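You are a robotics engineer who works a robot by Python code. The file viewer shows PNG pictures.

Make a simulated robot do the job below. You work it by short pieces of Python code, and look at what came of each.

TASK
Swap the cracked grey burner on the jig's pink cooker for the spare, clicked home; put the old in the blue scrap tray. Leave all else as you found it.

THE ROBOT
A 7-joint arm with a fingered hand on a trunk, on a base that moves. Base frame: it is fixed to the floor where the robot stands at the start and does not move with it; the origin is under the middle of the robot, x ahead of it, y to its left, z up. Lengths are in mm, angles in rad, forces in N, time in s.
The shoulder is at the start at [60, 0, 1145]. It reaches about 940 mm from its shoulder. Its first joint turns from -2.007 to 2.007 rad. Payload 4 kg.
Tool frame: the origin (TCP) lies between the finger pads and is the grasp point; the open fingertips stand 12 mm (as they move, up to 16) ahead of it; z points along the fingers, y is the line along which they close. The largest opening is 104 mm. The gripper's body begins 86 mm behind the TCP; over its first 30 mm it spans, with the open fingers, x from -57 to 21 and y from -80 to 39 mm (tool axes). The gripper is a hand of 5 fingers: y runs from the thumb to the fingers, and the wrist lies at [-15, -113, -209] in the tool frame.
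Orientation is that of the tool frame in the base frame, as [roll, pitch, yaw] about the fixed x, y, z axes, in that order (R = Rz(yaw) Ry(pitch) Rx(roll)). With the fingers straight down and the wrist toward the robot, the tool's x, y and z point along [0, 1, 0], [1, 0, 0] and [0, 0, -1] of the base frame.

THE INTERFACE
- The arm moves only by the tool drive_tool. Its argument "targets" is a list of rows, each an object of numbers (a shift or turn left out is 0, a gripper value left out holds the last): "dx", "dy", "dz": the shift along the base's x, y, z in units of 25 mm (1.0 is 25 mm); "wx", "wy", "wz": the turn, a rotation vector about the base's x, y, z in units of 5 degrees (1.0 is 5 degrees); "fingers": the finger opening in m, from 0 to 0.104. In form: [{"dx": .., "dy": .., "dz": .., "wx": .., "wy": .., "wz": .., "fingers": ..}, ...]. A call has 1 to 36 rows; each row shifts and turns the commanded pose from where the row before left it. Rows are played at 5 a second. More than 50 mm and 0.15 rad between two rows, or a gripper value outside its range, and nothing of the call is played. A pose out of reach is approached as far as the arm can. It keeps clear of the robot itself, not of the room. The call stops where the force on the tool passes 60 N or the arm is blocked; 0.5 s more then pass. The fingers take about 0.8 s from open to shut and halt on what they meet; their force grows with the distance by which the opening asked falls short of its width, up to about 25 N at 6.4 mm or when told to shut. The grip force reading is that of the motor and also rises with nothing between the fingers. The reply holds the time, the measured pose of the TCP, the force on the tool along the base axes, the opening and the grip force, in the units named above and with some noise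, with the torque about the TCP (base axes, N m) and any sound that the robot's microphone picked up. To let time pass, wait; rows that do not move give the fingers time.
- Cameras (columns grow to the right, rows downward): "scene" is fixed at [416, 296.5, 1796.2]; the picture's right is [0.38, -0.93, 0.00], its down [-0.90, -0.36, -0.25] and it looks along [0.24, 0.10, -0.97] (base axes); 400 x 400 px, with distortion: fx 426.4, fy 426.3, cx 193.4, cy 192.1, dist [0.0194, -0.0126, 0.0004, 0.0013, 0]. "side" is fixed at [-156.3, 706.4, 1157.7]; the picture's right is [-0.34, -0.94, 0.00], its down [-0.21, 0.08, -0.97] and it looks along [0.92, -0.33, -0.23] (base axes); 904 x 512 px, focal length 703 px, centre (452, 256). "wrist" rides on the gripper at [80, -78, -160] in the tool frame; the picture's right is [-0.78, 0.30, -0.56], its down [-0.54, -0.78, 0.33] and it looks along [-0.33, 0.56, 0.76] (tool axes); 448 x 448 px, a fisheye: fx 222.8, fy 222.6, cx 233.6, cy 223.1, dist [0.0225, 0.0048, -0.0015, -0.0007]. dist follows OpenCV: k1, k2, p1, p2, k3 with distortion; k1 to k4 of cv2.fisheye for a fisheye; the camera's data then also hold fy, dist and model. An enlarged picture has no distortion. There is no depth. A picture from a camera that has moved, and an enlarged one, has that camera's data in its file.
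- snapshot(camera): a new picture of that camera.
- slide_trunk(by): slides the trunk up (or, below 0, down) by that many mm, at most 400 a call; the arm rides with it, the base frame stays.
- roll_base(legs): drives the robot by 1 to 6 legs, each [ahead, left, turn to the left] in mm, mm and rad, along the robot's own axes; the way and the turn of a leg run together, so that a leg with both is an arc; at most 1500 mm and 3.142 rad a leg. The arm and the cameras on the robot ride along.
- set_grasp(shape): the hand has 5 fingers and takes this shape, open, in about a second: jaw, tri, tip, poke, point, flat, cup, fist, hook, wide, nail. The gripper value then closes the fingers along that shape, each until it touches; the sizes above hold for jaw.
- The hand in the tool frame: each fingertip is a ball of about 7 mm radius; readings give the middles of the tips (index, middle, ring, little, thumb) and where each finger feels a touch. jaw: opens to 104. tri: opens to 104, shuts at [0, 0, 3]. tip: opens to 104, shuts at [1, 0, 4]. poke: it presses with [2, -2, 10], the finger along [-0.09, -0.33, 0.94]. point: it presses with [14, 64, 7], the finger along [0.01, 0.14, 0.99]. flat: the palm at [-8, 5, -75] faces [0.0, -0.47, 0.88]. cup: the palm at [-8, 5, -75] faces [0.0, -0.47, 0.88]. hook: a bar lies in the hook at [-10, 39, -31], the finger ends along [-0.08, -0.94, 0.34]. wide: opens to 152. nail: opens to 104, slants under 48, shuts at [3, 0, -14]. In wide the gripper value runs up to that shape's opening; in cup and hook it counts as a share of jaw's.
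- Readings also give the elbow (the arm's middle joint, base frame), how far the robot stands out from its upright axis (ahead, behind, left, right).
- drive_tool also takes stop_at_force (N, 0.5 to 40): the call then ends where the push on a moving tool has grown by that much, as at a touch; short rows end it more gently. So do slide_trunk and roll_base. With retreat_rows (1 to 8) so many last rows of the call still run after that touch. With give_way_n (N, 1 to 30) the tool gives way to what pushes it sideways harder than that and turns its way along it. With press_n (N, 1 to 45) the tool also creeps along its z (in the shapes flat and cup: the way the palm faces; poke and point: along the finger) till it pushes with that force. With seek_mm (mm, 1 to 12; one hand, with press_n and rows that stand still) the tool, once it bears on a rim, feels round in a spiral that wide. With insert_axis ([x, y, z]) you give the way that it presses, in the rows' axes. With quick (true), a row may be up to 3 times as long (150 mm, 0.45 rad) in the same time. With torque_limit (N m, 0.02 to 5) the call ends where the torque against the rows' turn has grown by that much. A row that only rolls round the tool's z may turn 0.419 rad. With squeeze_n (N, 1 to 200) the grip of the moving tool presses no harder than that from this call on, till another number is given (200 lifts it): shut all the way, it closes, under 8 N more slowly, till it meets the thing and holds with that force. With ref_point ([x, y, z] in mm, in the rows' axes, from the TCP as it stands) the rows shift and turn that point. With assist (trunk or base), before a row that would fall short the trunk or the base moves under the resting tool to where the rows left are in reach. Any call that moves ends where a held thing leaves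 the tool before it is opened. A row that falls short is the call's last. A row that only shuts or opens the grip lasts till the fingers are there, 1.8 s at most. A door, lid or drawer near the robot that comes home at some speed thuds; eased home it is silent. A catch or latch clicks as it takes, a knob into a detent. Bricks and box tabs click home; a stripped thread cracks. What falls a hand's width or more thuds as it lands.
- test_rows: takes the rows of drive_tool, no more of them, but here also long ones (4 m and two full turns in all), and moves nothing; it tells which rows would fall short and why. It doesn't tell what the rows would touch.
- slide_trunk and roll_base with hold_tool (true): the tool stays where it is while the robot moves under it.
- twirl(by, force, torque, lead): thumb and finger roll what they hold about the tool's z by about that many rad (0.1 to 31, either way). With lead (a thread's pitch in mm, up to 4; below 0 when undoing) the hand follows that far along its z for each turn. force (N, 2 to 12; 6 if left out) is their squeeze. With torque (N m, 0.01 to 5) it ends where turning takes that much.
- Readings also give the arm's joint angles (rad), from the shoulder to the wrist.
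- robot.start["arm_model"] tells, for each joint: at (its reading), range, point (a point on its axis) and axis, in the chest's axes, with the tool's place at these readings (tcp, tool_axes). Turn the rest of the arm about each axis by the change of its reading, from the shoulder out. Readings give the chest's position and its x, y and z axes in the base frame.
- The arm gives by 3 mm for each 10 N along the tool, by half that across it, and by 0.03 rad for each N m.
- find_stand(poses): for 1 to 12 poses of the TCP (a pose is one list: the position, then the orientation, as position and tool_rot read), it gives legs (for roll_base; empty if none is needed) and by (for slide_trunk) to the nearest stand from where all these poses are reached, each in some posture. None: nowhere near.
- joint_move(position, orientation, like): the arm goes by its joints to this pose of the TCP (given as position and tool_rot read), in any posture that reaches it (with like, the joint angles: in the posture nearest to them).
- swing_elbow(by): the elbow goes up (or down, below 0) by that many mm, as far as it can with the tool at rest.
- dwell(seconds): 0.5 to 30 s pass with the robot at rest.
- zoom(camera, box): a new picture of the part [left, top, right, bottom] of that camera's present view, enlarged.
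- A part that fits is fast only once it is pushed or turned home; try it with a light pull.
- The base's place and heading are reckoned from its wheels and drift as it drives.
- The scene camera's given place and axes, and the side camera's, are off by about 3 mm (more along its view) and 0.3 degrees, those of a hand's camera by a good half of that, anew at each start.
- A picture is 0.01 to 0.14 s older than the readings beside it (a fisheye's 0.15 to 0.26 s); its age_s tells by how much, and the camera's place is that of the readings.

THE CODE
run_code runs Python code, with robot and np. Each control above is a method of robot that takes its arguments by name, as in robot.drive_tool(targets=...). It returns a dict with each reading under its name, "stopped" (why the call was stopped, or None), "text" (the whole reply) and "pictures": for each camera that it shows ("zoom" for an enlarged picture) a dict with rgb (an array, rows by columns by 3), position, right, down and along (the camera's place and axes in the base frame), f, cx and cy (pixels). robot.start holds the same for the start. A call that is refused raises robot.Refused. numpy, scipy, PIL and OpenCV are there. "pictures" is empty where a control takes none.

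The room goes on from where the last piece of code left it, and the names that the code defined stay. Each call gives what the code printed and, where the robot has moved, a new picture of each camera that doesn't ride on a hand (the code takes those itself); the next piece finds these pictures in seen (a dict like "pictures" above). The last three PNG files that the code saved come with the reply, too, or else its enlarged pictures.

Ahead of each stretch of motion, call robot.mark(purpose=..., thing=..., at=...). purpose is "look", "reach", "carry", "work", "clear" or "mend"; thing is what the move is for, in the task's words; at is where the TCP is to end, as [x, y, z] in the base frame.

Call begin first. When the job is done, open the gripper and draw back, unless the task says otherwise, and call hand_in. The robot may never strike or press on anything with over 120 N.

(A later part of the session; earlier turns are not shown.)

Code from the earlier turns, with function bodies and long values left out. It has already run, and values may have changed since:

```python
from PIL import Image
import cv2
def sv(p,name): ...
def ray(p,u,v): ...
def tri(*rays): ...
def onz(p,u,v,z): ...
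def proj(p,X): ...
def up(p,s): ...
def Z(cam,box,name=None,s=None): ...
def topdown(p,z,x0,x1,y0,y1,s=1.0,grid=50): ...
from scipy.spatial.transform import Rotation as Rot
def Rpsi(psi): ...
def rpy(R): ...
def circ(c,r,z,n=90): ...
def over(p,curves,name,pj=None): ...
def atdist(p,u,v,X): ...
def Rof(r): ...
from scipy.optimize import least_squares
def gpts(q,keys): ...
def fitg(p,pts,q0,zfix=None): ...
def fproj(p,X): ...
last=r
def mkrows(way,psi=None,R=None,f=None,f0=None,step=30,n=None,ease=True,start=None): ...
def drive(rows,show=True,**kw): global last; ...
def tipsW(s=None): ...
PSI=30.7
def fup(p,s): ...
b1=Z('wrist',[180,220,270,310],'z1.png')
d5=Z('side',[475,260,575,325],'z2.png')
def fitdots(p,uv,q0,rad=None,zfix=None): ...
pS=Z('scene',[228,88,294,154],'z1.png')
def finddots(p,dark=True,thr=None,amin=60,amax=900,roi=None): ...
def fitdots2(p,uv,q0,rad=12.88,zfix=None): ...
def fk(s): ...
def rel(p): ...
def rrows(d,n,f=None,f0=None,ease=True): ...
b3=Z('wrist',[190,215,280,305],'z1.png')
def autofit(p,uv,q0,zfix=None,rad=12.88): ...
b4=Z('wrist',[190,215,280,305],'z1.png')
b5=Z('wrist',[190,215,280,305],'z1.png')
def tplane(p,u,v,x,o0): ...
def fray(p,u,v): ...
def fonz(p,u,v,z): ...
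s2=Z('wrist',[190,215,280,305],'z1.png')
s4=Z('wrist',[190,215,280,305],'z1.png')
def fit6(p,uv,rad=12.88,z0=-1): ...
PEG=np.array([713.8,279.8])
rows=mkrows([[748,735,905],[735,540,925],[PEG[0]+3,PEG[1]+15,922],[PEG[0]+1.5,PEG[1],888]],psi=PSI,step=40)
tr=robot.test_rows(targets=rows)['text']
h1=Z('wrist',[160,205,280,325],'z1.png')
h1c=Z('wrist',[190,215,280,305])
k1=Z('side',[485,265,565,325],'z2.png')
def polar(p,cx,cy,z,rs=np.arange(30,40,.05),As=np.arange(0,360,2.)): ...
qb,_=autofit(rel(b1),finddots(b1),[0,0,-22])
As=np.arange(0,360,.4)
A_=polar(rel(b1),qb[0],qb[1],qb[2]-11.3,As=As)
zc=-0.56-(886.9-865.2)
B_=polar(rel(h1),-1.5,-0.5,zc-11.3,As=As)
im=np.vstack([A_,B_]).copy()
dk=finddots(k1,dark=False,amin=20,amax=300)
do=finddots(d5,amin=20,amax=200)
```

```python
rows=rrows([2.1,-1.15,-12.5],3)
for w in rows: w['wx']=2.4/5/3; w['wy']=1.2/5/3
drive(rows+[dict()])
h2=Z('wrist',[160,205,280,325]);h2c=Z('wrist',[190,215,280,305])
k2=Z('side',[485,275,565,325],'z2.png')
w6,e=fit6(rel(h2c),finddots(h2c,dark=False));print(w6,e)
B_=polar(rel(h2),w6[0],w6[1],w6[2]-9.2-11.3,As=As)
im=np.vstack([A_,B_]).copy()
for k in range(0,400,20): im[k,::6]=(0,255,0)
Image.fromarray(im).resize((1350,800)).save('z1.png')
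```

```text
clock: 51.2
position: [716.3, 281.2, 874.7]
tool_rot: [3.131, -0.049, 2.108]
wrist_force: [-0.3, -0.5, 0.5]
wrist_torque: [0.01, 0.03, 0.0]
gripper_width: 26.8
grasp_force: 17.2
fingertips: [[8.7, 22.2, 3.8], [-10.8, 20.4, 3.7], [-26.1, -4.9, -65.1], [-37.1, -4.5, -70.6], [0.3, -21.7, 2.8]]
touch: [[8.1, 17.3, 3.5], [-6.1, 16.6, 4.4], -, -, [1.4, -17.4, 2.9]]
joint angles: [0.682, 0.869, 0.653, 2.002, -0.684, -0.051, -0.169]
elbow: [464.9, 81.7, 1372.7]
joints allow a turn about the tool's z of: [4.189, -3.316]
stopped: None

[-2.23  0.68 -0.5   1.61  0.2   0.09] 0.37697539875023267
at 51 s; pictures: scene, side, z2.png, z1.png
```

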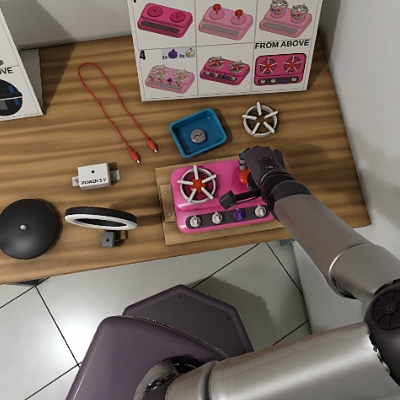

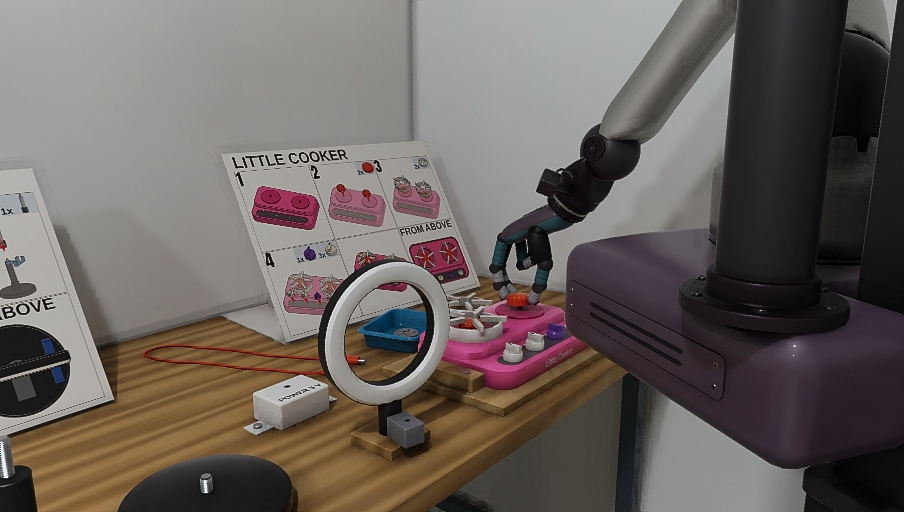

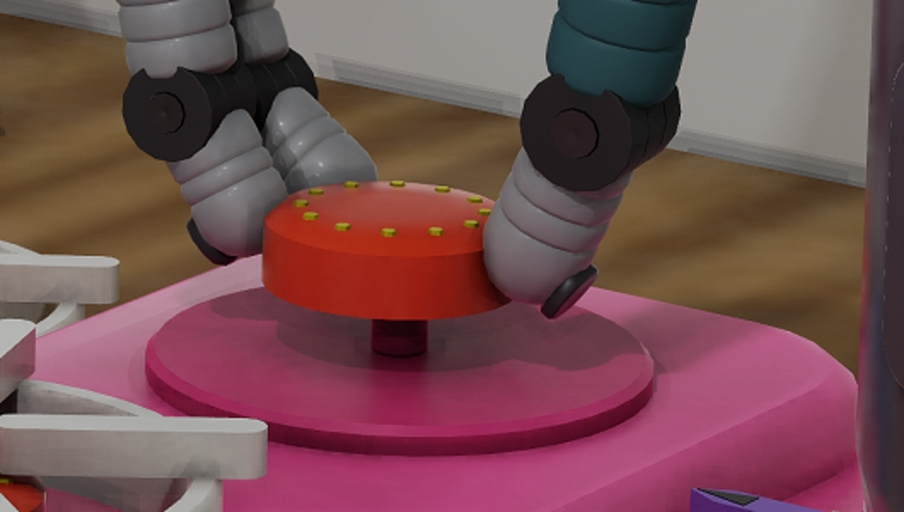

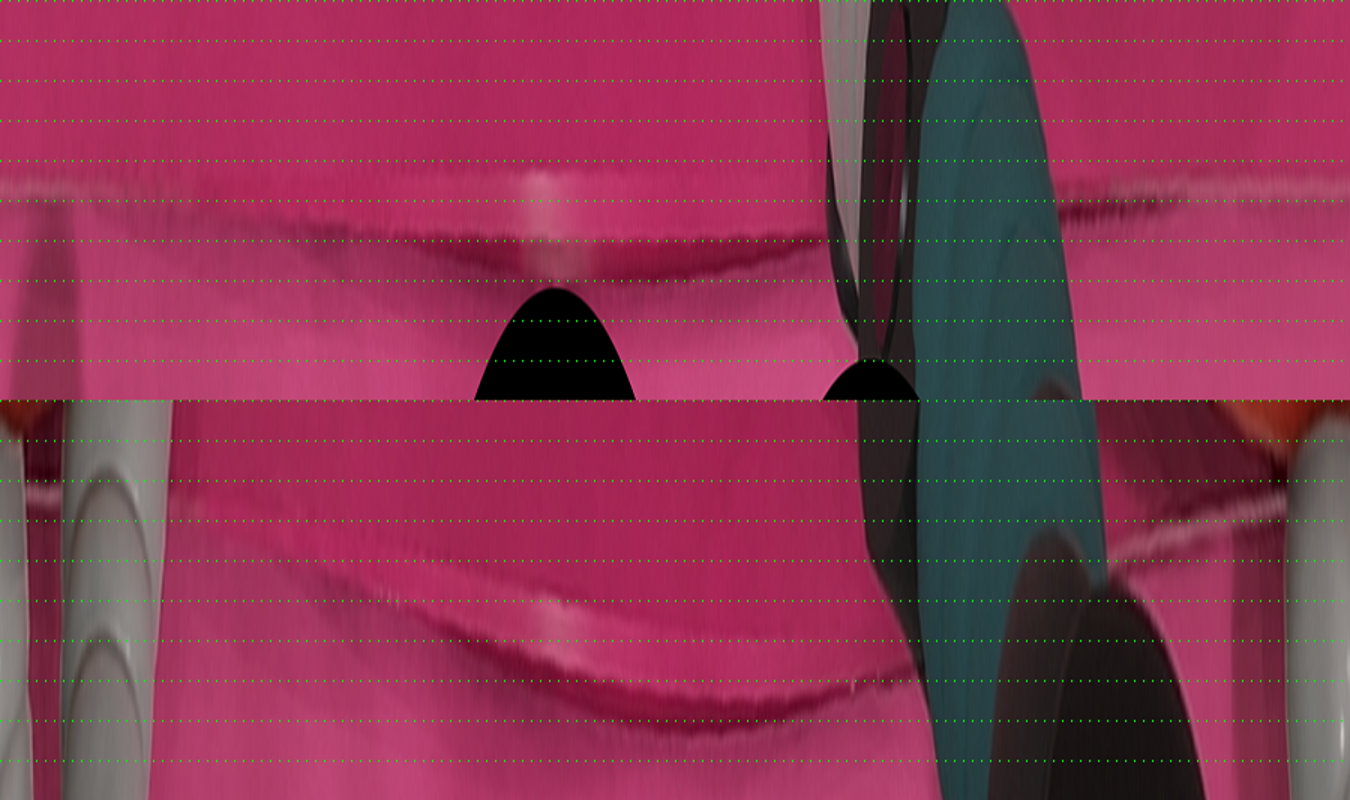

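```python
robot.mark(purpose='work',thing='spare red burner, pressed home on the peg',at=[715,280,865])
drive([dict(dx=-1.1/25,dy=-1.0/25,dz=-.04)]+[dict(dz=-.06)]*5,stop_at_force=4)
def look_seat(hgt):
    global h2,h2c,k2,w6
    h2=Z('wrist',[160,205,280,325]);h2c=Z('wrist',[190,215,280,305])
    k2=Z('side',[485,275,565,325],'z2.png')
    w6,e=fit6(rel(h2c),finddots(h2c,dark=False));print(w6,e)
    B_=polar(rel(h2),w6[0],w6[1],w6[2]-hgt-11.3,As=As)
    im=np.vstack([A_,B_]).copy()
    for k in range(0,400,20): im[k,::6]=(0,255,0)
    Image.fromarray(im).resize((1350,800)).save('z1.png')
look_seat(max(0,last['position'][2]-865.3))
```

```text
clock: 52.9
position: [715.5, 278.9, 868.7]
tool_rot: [3.131, -0.049, 2.106]
wrist_force: [-1.1, -0.8, 0.9]
wrist_torque: [-0.03, -0.01, 0.0]
gripper_width: 26.5
grasp_force: 17.7
fingertips: [[8.7, 22.2, 3.8], [-10.8, 20.4, 3.7], [-26.1, -4.9, -65.1], [-37.1, -4.5, -70.6], [0.3, -21.7, 2.8]]
touch: [[8.0, 17.9, 4.0], [-6.9, 16.3, 3.9], -, -, [0.2, -16.5, 3.3]]
joint angles: [0.67, 0.885, 0.632, 2.0, -0.686, -0.072, -0.175]
elbow: [467.8, 86.8, 1365.8]
joints allow a turn about the tool's z of: [4.189, -3.316]
stopped: None

[-1.71  0.37 -0.68  2.23  1.82  1.68] 0.3761039401362609
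at 53 s; pictures: scene, side, z2.png, z1.png
```

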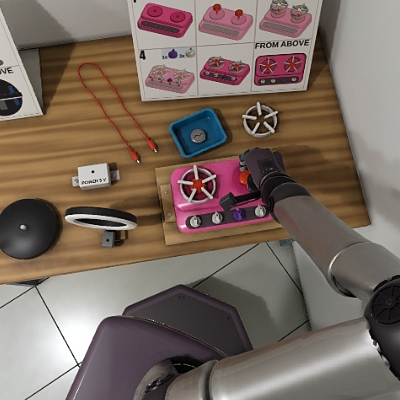

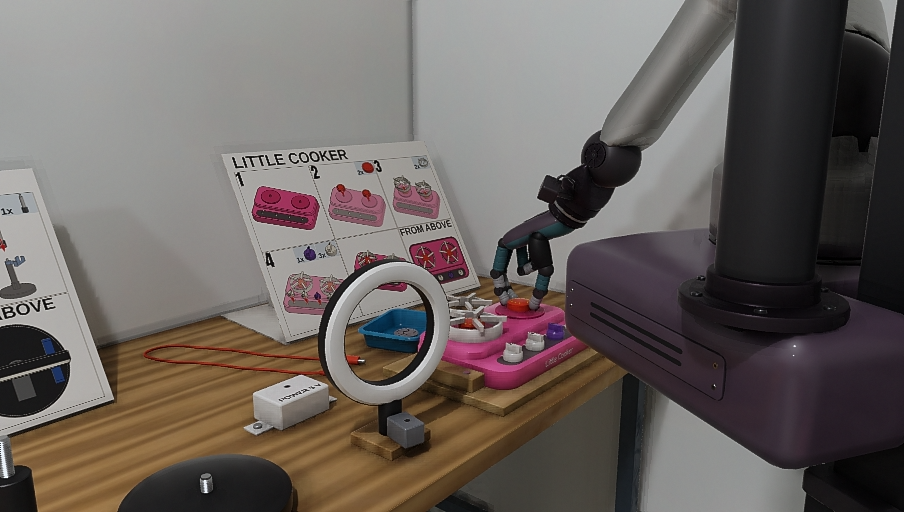

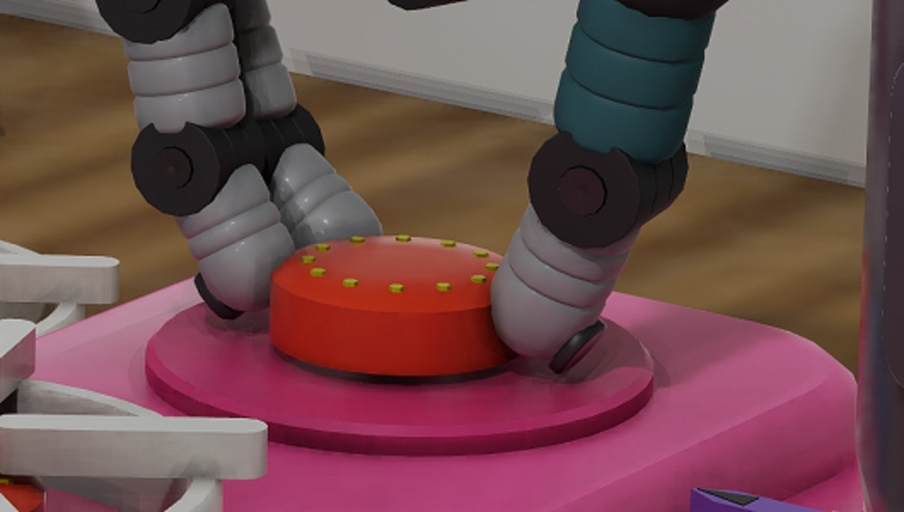

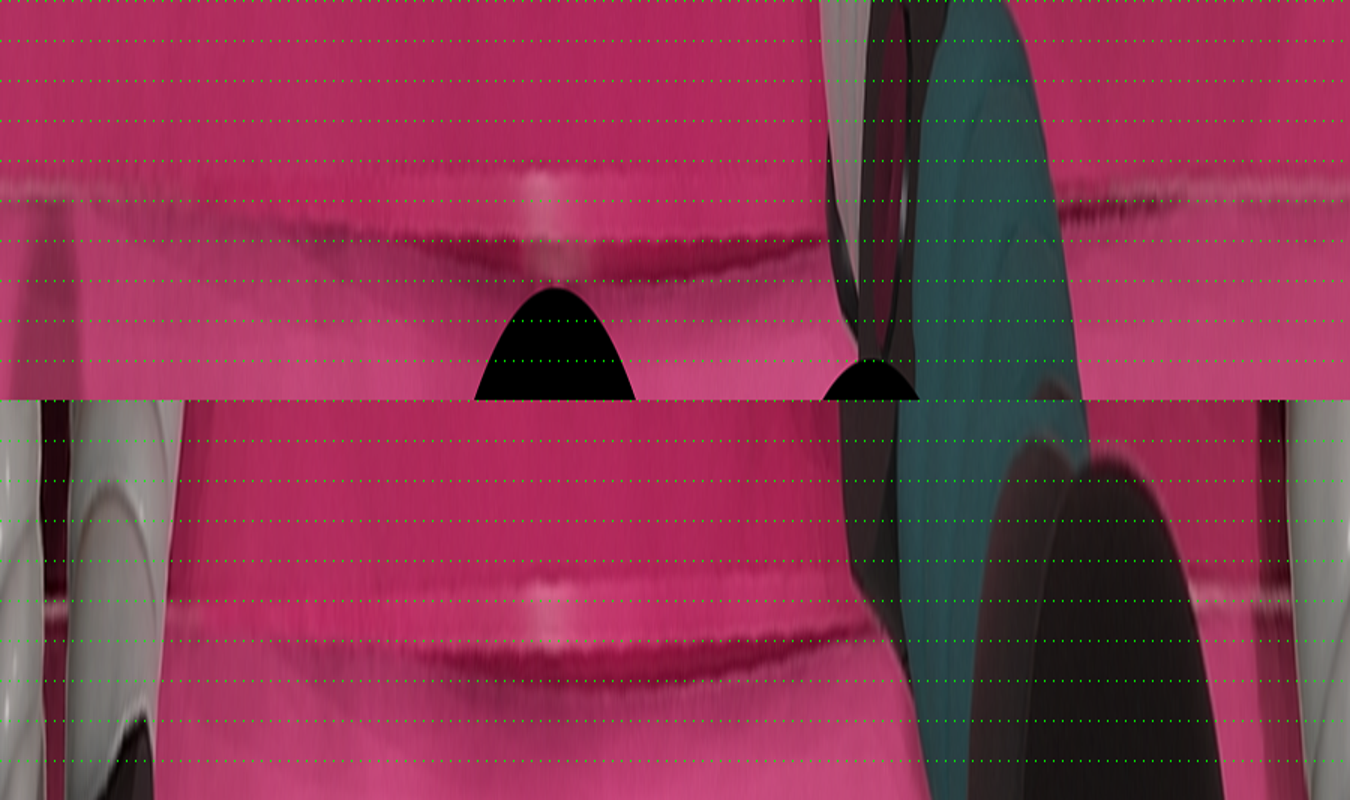

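```python
drive([dict(dz=-.05)]*6,stop_at_force=16)
look_seat(0)
```

```text
clock: 54.7
position: [716.8, 278.6, 866.0]
tool_rot: [3.136, -0.049, 2.104]
wrist_force: [-1.9, -2.3, 14.0]
wrist_torque: [-0.13, 0.25, -0.01]
gripper_width: 25.1
grasp_force: 21.5
fingertips: [[9.9, 21.6, 3.8], [-9.6, 18.9, 3.4], [-26.1, -4.9, -65.1], [-37.1, -4.5, -70.6], [0.3, -21.7, 2.8]]
touch: [[9.5, 17.1, 4.2], [-7.0, 14.5, 3.1], -, -, [0.8, -20.1, 6.4]]
joint angles: [0.66, 0.89, 0.621, 1.991, -0.681, -0.07, -0.173]
elbow: [472.2, 85.4, 1364.4]
joints allow a turn about the tool's z of: [4.189, -3.316]
heard: snap
stopped: None

[-2.44  0.55  0.01  2.38 -0.22 -0.15] 0.3172043194343246
at 55 s; pictures: scene, side, z2.png, z1.png
```

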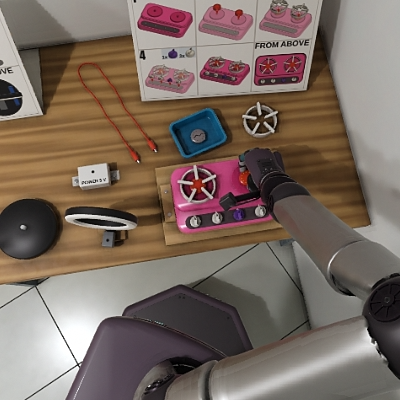

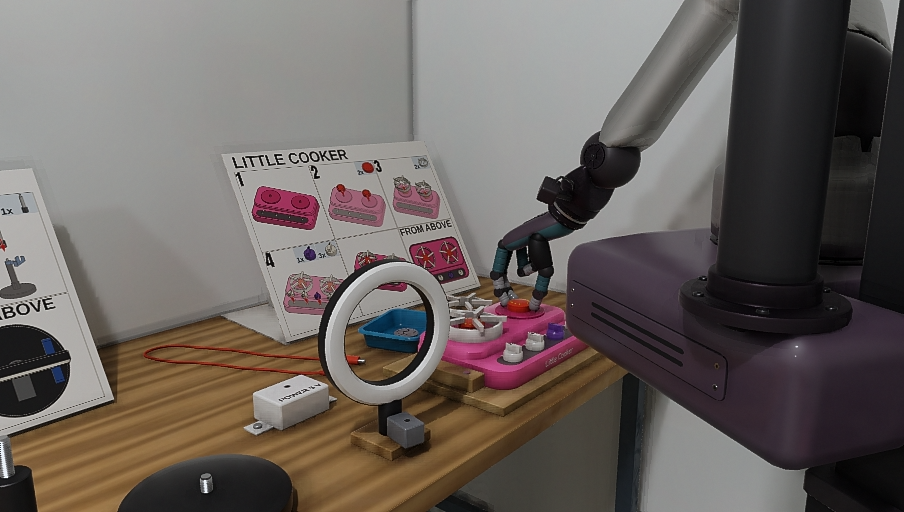

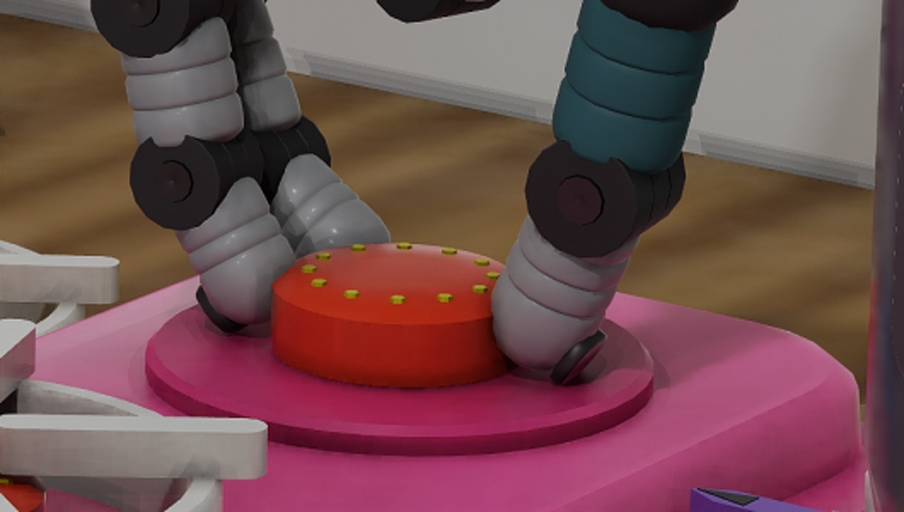

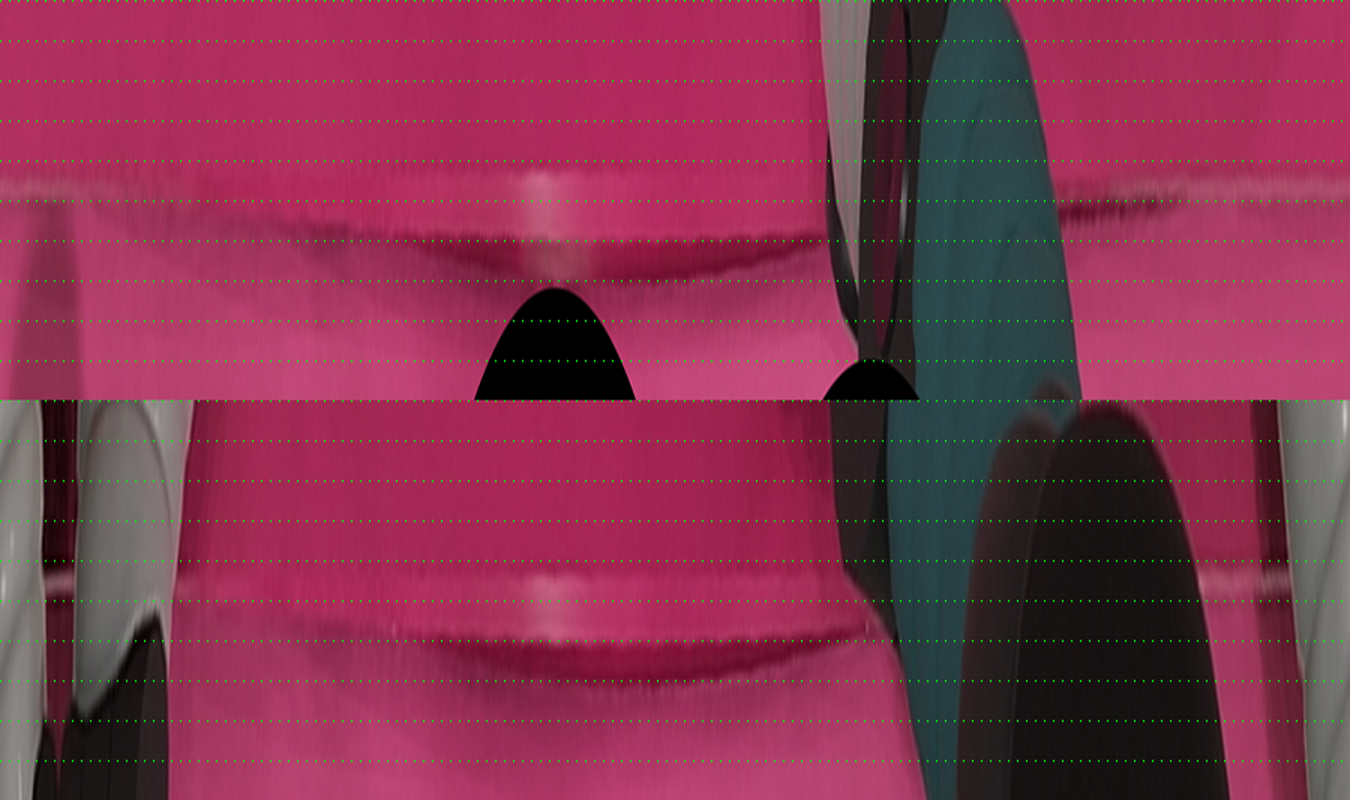

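```python
robot.mark(purpose='work',thing='spare red burner, light pull to check it',at=[716,279,867])
drive([dict(dz=.1),dict(dz=.1),dict(),dict(),dict()])
fz=last['mean force'][2]
if fz>-2:
    drive([dict(dz=float(np.clip((fz+3)*0.33,0.4,2))/25),dict(),dict(),dict()])
k3=Z('side',[485,275,565,325],'z1.png')
```

```text
clock: 55.9
position: [716.7, 278.9, 866.1]
tool_rot: [3.135, -0.048, 2.104]
wrist_force: [-0.4, -0.7, 2.4]
mean force: [-1.12, -0.2, 2.93]
wrist_torque: [-0.05, 0.04, -0.04]
gripper_width: 26.4
grasp_force: 24.7
fingertips: [[9.0, 20.8, 3.6], [-9.9, 18.0, 2.8], [-26.1, -4.9, -65.1], [-37.1, -4.5, -70.6], [-0.9, -21.9, 2.6]]
touch: [[8.4, 17.8, 4.1], [-6.2, 15.4, 2.8], -, -, [0.6, -18.3, 3.2]]
joint angles: [0.665, 0.888, 0.627, 1.997, -0.684, -0.073, -0.175]
elbow: [471.9, 82.3, 1364.3]
joints allow a turn about the tool's z of: [4.189, -3.316]
stopped: None

clock: 56.9
position: [716.0, 279.1, 866.4]
tool_rot: [3.133, -0.048, 2.105]
wrist_force: [0.5, -0.4, -0.1]
mean force: [0.59, 0.06, -0.05]
wrist_torque: [-0.03, -0.01, -0.04]
gripper_width: 26.4
grasp_force: 16.9
fingertips: [[9.0, 20.8, 3.6], [-9.4, 19.4, 3.4], [-26.1, -4.9, -65.1], [-37.1, -4.5, -70.6], [-0.9, -21.9, 2.6]]
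touch: [[8.1, 17.2, 4.5], [-6.2, 16.0, 4.8], -, -, [-0.2, -16.4, 3.0]]
joint angles: [0.668, 0.888, 0.628, 1.998, -0.684, -0.073, -0.175]
elbow: [471.8, 82.0, 1366.9]
joints allow a turn about the tool's z of: [4.189, -3.316]
stopped: None
at 57 s; pictures: scene, side, z1.png
```

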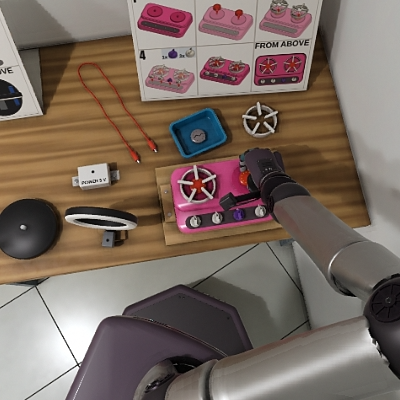

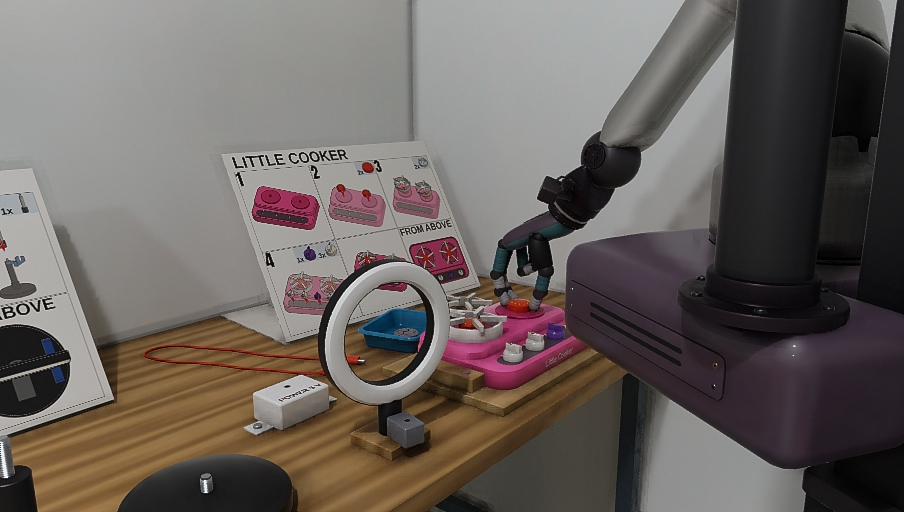

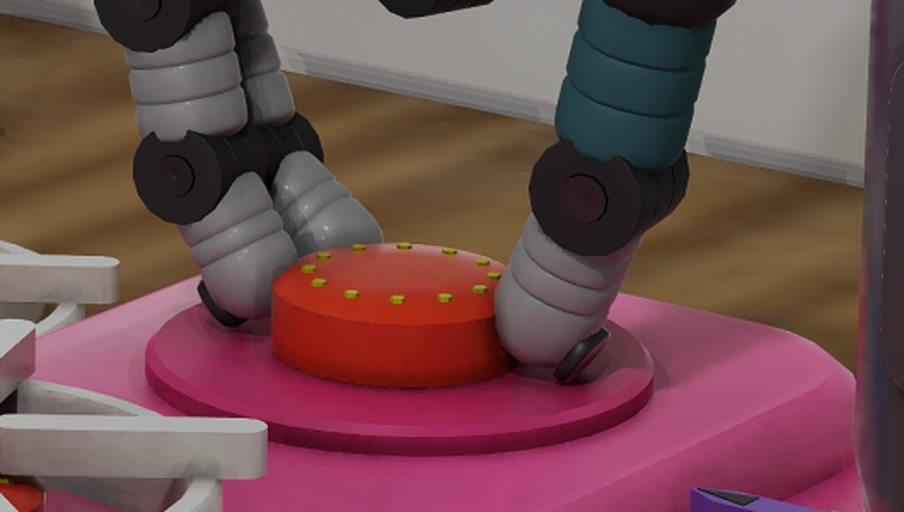

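```python
drive([dict(dz=.04),dict(dz=.04),dict(),dict(),dict()])
k3=Z('side',[485,275,565,325],'z1.png')
```

```text
clock: 58.5
position: [716.3, 279.1, 866.9]
tool_rot: [3.133, -0.048, 2.105]
wrist_force: [-0.3, 0.6, -5.6]
mean force: [0.61, 0.32, -5.82]
wrist_torque: [-0.02, 0.01, 0.0]
gripper_width: 24.8
grasp_force: 19.6
fingertips: [[8.1, 20.9, 4.0], [-9.7, 19.3, 3.8], [-26.1, -4.9, -65.1], [-37.1, -4.5, -70.6], [-0.9, -21.9, 2.6]]
touch: [[8.2, 17.7, 4.9], [-6.0, 15.5, 4.3], -, -, [-0.8, -16.8, 3.2]]
joint angles: [0.672, 0.885, 0.632, 2.0, -0.684, -0.072, -0.175]
elbow: [470.6, 85.6, 1365.6]
joints allow a turn about the tool's z of: [4.189, -3.316]
stopped: None
at 59 s; pictures: scene, side, z1.png
```

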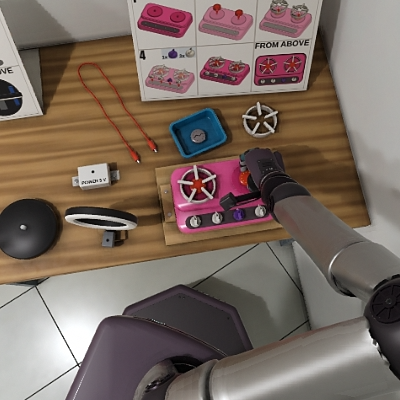

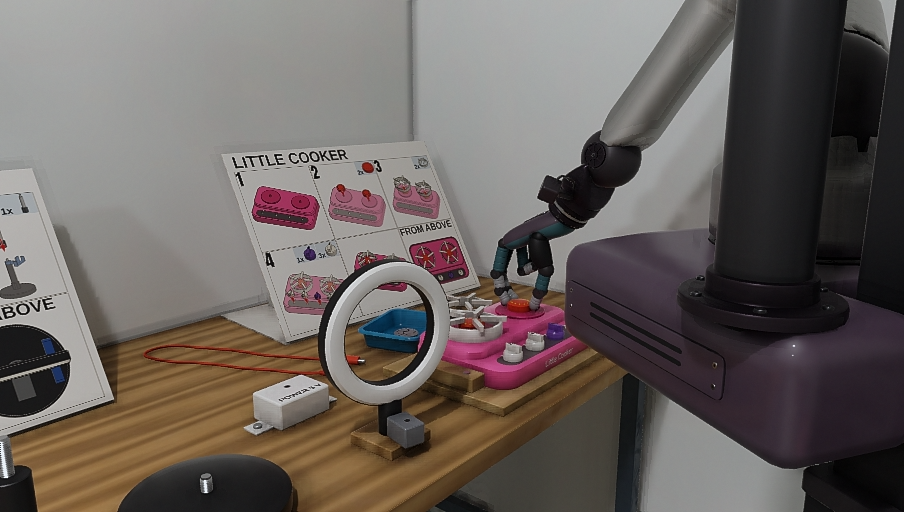

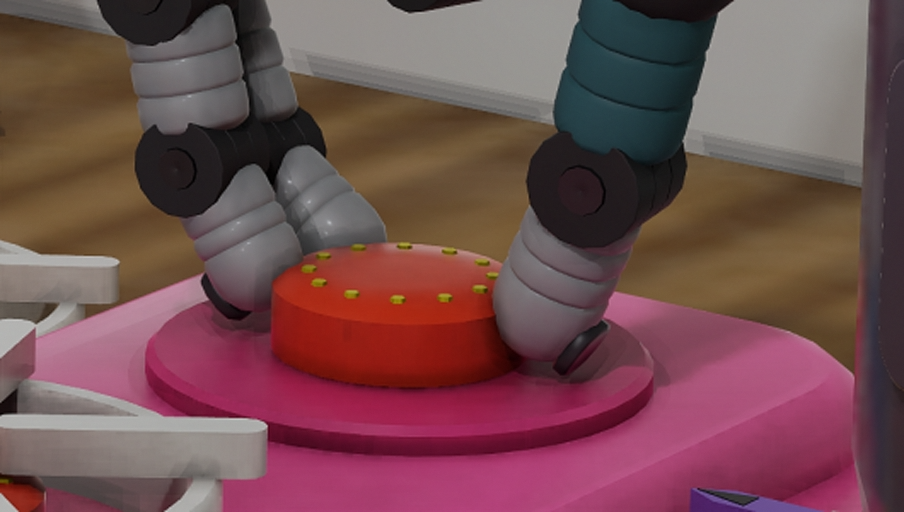

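```python
pp=dict(Ao=(366,182),Ai=(388,313),Bo=(588,291),Bi=(461,350),Co=(549,520),Ci=(447,421),Do=(302,550),Di=(369,429),Eo=(189,336),Ei=(331,362))
qg,e=fitg(pS,pp,[890,300,825,31],824.7);print(qg,e)
GP=qg[:2]+np.array([713.5-719.4,279.5-287.5]);print(GP)
robot.mark(purpose='clear',thing='spare red burner, now seated',at=[716,279,902])
drive([dict(dz=-.05,fingers=0.034),dict(fingers=0.048),dict(dz=.3),dict(dz=.7),dict(dz=.5)])
robot.mark(purpose='reach',thing='grate on the bench',at=[float(GP[0]),float(GP[1]),816])
last=robot.set_grasp(shape='tip');print(last['text'])
k4=Z('side',[465,230,585,325],'z1.png')
h4=Z('wrist',[160,180,300,350],'z2.png')
```

```text
[887.2  307.98 824.7   28.81] 2.8869209535912432
[881.3  299.98]
clock: 60.6
position: [717.3, 279.3, 905.7]
tool_rot: [3.133, -0.048, 2.105]
wrist_force: [-0.7, -0.3, 1.3]
wrist_torque: [0.01, 0.01, -0.03]
gripper_width: 48.8
grasp_force: 0.0
fingertips: [[9.4, 30.7, 4.7], [-9.3, 32.0, 4.7], [-25.0, -6.8, -56.1], [-35.7, -8.0, -61.9], [0.3, -32.8, 3.1]]
joint angles: [0.766, 0.82, 0.759, 2.014, -0.679, 0.033, -0.164]
elbow: [446.7, 75.1, 1383.0]
joints allow a turn about the tool's z of: [4.189, -3.316]
stopped: None

clock: 61.5
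position: [717.1, 279.1, 905.8]
tool_rot: [3.133, -0.048, 2.105]
wrist_force: [-0.8, 0.0, -1.0]
wrist_torque: [0.0, 0.0, -0.02]
gripper_width: 94.2
grasp_force: 0.0
shape: tip
fingertips: [[-0.8, 54.2, 3.5], [-8.8, -2.7, -44.8], [-25.0, -6.8, -56.1], [-35.7, -8.0, -61.9], [-0.5, -59.5, 2.6]]
joint angles: [0.768, 0.82, 0.761, 2.014, -0.679, 0.033, -0.166]
elbow: [446.7, 75.1, 1383.0]
trunk travel left (down, up): [-725.0, 265.0]
robot x, y, heading: [202.2, 256.9, -0.011]
stands out: [574.0, 276.0, 276.0, 276.0]
chest position: [201.4, 254.2, 1144.6]
chest axes: [[1.0, -0.0087, -0.0014], [0.0087, 1.0, -0.0001], [0.0014, 0.0001, 1.0]]
at 62 s; pictures: scene, side, z1.png, z2.png
```

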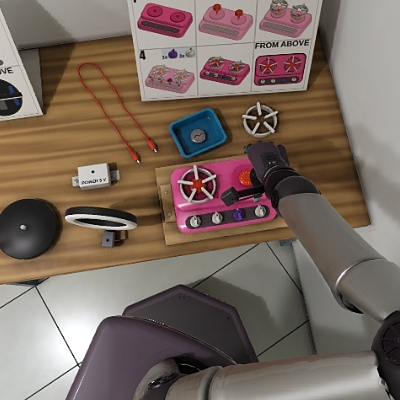

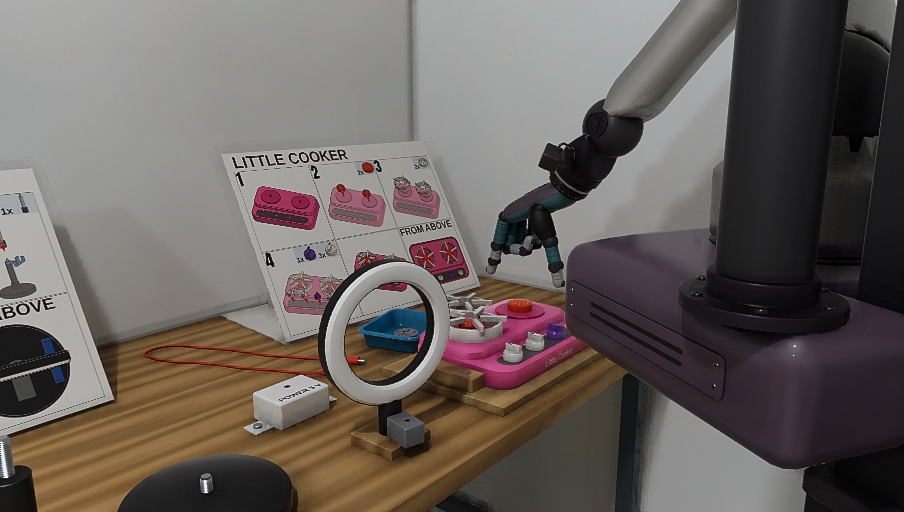

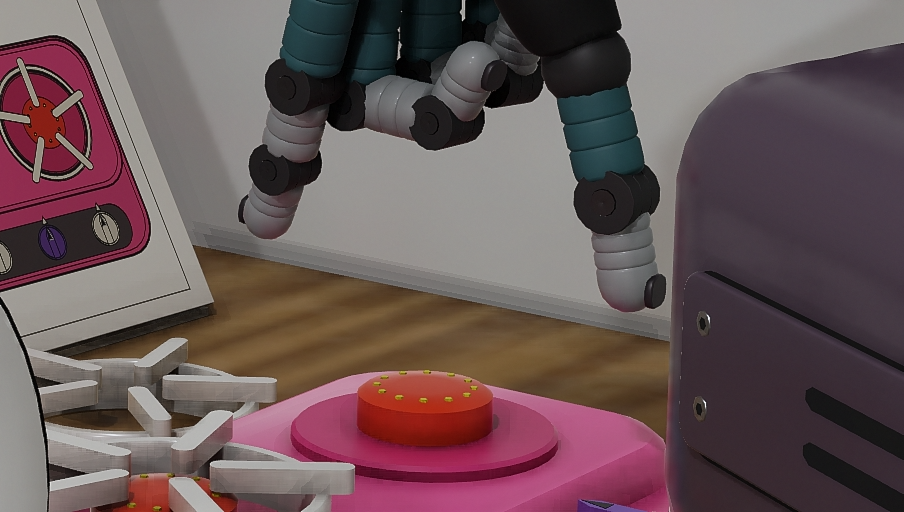

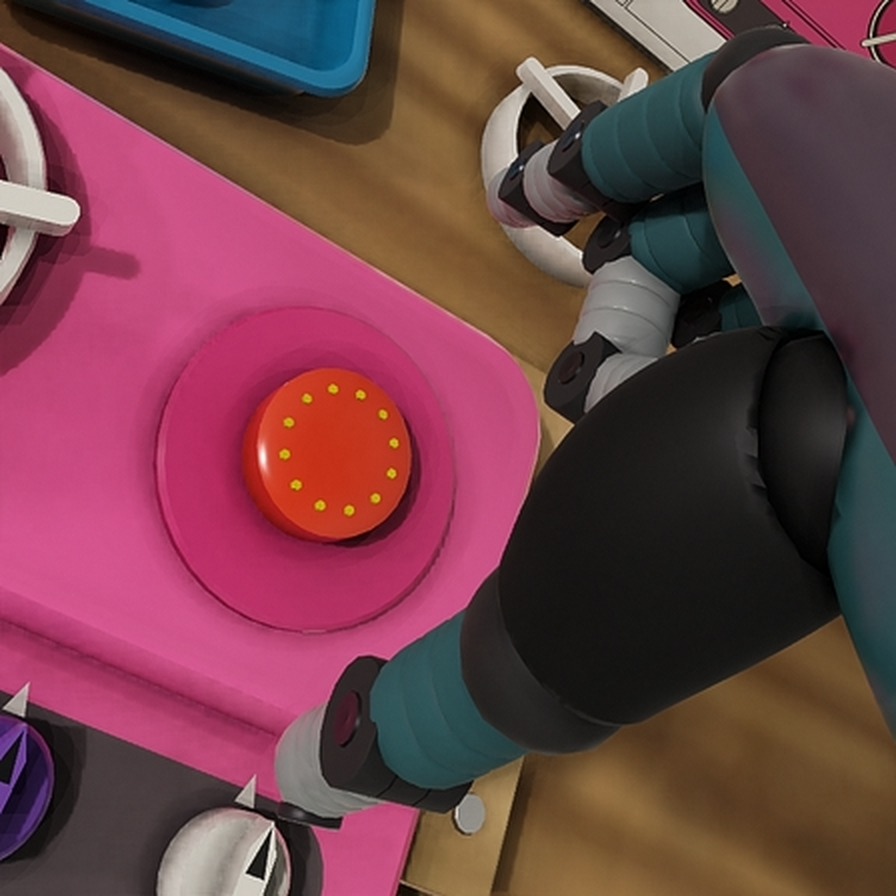

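```python
rows=mkrows([[GP[0]-8,GP[1],908],[GP[0],GP[1],846]],psi=10.8,f=104,step=30)
print(robot.test_rows(targets=rows)['text'])
drive(rows)
g5=Z('wrist',[160,180,300,350],'z1.png')
print({k:proj(g5,gpts([GP[0],GP[1],823.3,28.8],[k]))[0].round(0) for k in pp})
```

```text
every row is in reach
fingertips at the last pose, as now bent (base frame): [[933.0, 310.0, 841.0], [879.0, 290.0, 893.0], [878.0, 274.0, 902.0], [879.0, 263.0, 908.0], [822.0, 289.0, 844.0]]
clock: 66.4
position: [882.1, 298.6, 845.7]
tool_rot: [3.138, 0.001, 1.757]
wrist_force: [-0.4, 0.3, 0.5]
wrist_torque: [-0.02, -0.01, -0.04]
gripper_width: 94.2
grasp_force: 0.0
fingertips: [[-0.8, 54.2, 3.5], [-9.1, -3.6, -46.8], [-25.0, -6.8, -56.1], [-35.7, -8.0, -61.9], [-0.2, -59.9, 1.3]]
joint angles: [0.106, 1.018, 0.194, 1.477, -0.442, 0.024, 0.182]
elbow: [557.7, 219.2, 1326.4]
joints allow a turn about the tool's z of: [2.443, -1.92]
stopped: None

{'Ao': array([398., 225.]), 'Ai': array([388., 358.]), 'Bo': array([547., 395.]), 'Bi': array([438., 413.]), 'Co': array([482., 621.]), 'Ci': array([413., 484.]), 'Do': array([240., 599.]), 'Di': array([343., 473.]), 'Eo': array([195., 314.]), 'Ei': array([327., 391.])}
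at 67 s; pictures: scene, side, z1.png
```

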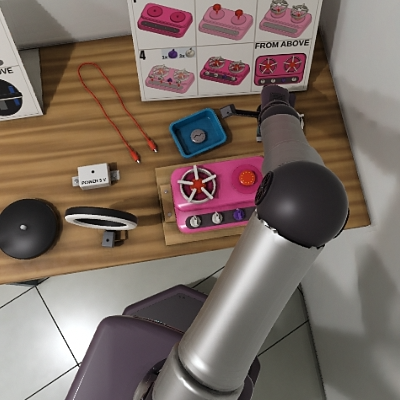

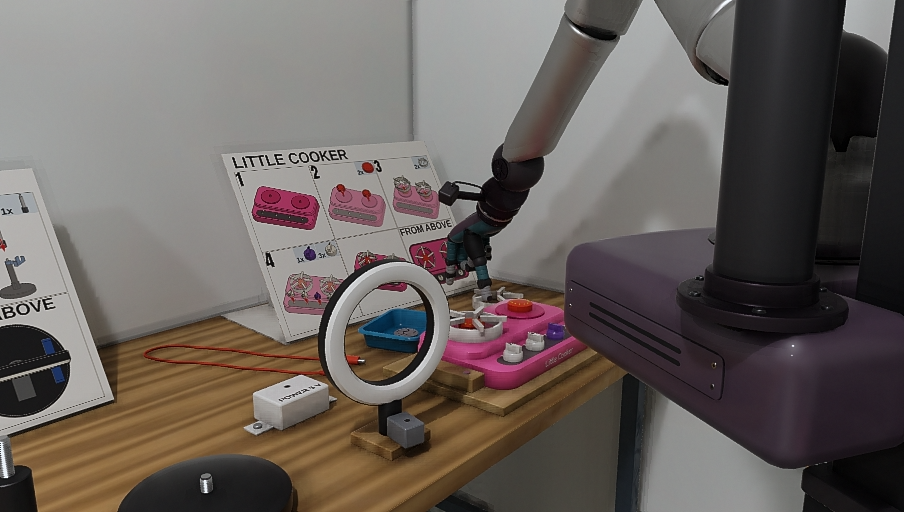

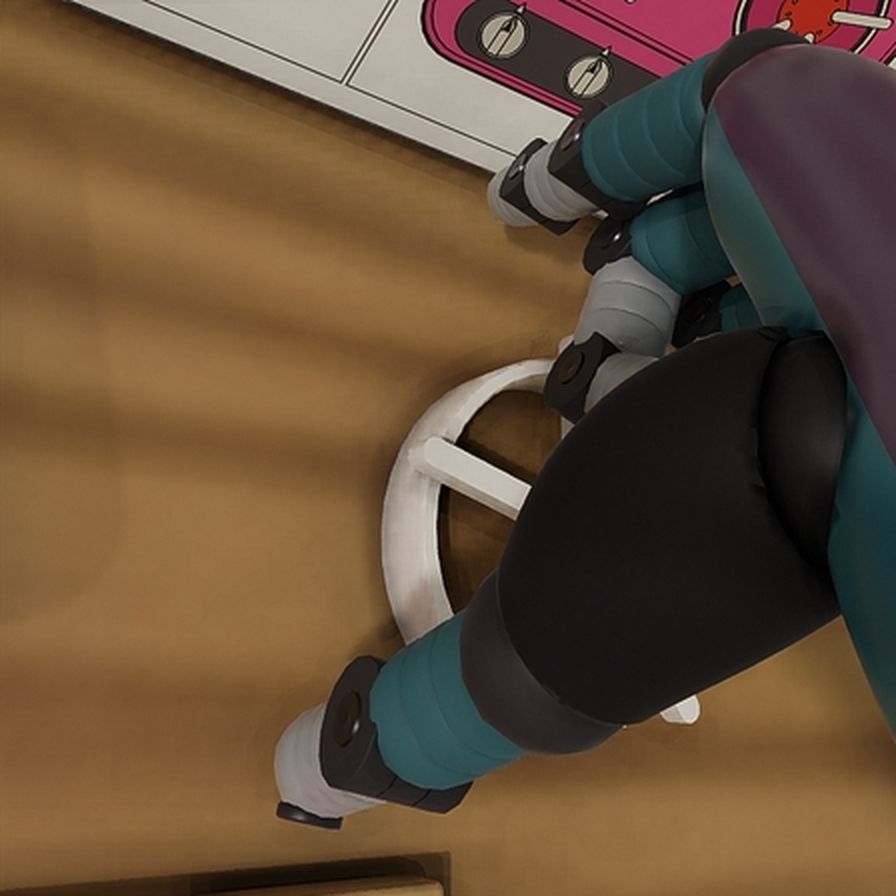

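```python
print(np.array([717.1,279.1,905.8])+np.cumsum([[q['dx'],q['dy'],q['dz']] for q in rows],0)*25)
print(last['text'])
k5=Z('side',[430,240,570,330],'z1.png')
pS2=Z('scene',[225,75,325,175],'z2.png')
W6=robot.snapshot(camera='wrist')['pictures']['wrist'];sv(up(W6,2),'z3.png')
```

```text
[[729.47 280.75 905.97]
 [749.41 283.42 906.26]
 [774.75 286.8  906.53]
 [803.35 290.62 906.39]
 [832.95 294.54 904.55]
 [860.49 298.09 897.42]
 [876.   299.82 878.11]
 [879.71 299.98 858.38]
 [881.3  299.98 846.  ]]
clock: 66.4
position: [882.1, 298.6, 845.7]
tool_rot: [3.138, 0.001, 1.757]
wrist_force: [-0.4, 0.3, 0.5]
wrist_torque: [-0.02, -0.01, -0.04]
gripper_width: 94.2
grasp_force: 0.0
shape: tip
fingertips: [[-0.8, 54.2, 3.5], [-9.1, -3.6, -46.8], [-25.0, -6.8, -56.1], [-35.7, -8.0, -61.9], [-0.2, -59.9, 1.3]]
joint angles: [0.106, 1.018, 0.194, 1.477, -0.442, 0.024, 0.182]
elbow: [557.7, 219.2, 1326.4]
joints allow a turn about the tool's z of: [2.443, -1.92]
trunk travel left (down, up): [-725.0, 265.0]
robot x, y, heading: [202.2, 256.9, -0.011]
stands out: [744.0, 276.0, 276.0, 276.0]
chest position: [202.1, 254.8, 1144.6]
chest axes: [[1.0, -0.0086, -0.002], [0.0086, 1.0, -0.0006], [0.002, 0.0006, 1.0]]
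at 69 s; pictures: z1.png, z2.png, z3.png
```

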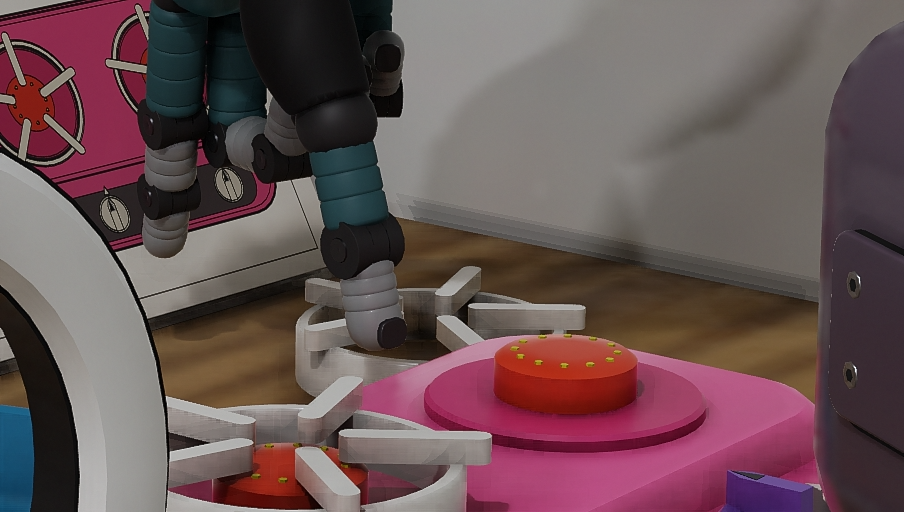

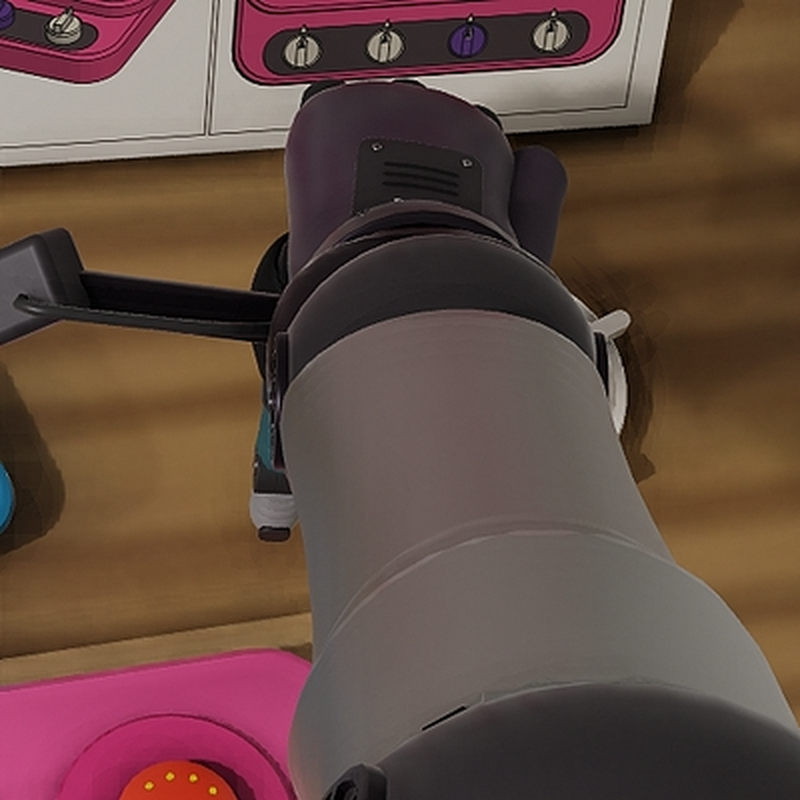

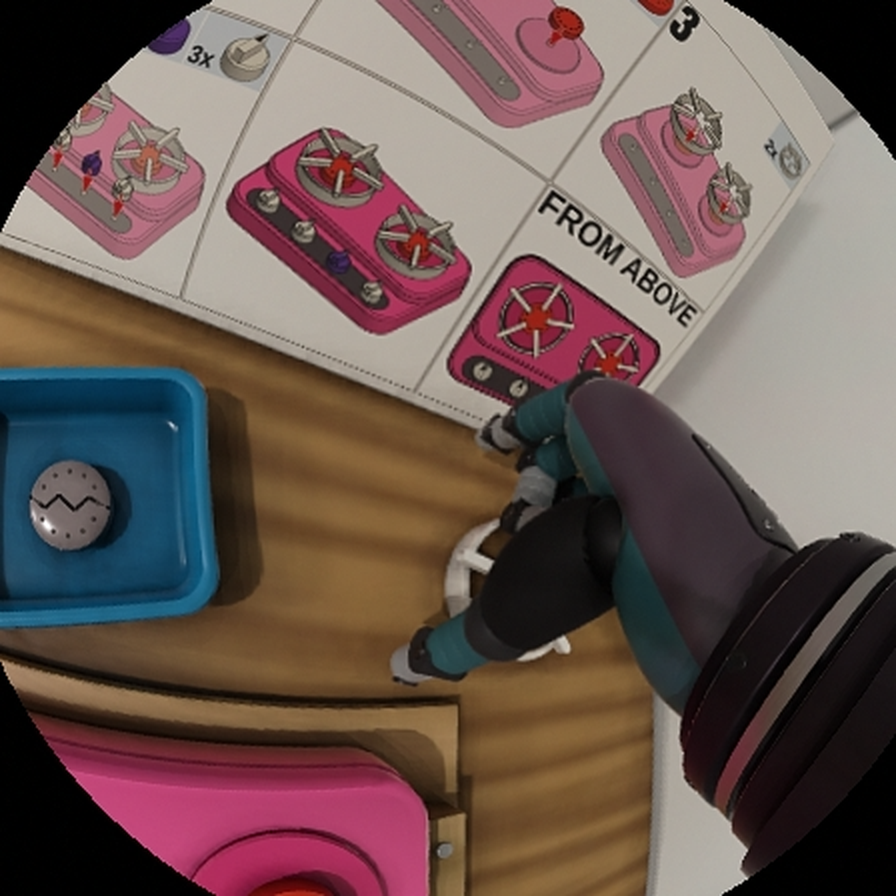

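```python
g6=Z('wrist',[160,180,300,350]);k6=Z('side',[465,275,535,315],'z1.png')
print('change since before',np.abs(g6['rgb'].astype(int)-g5['rgb']).mean(),np.abs(g6['rgb'][400:500,380:520].astype(int)-g5['rgb'][400:500,380:520]).mean())
g7=Z('wrist',[210,240,300,340],'z2.png')
zt=823.3-845.8
print(onz(rel(g6),437,448,zt),onz(rel(g6),688,707,zt))
qg,e=fitg(rel(g6),dict(Eo=(437,448),Co=(688,707)),[10,-50,zt,29],zt);print(qg,e)
print(fitg(k5,dict(Bo=(468,271),Bi=(448,290),Co=(575,308),Ci=(480,307),Ao=(315,282),Di=(447,319)),[890,250,825,29],825))
print(onz(pS2,620,319,824.7))
over(rel(g7),[circ(qg,40.5,zt-22.5),circ(qg,38.5,zt-6.3),gpts(qg,list(pp))],'z3.png')
```

```text
change since before 5.7508237670068025 58.16061904761905
[  3.36 -12.05 -22.5 ] [ -4.24 -93.93 -22.5 ]
[ 12.92 -54.26 -22.5   30.76] 0.6407397964036363
(array([900.37, 238.89, 825.  ,  32.75]), np.float64(4.249163377404216))
[935.92 216.62 824.7 ]
at 72 s; pictures: z1.png, z2.png, z3.png
```

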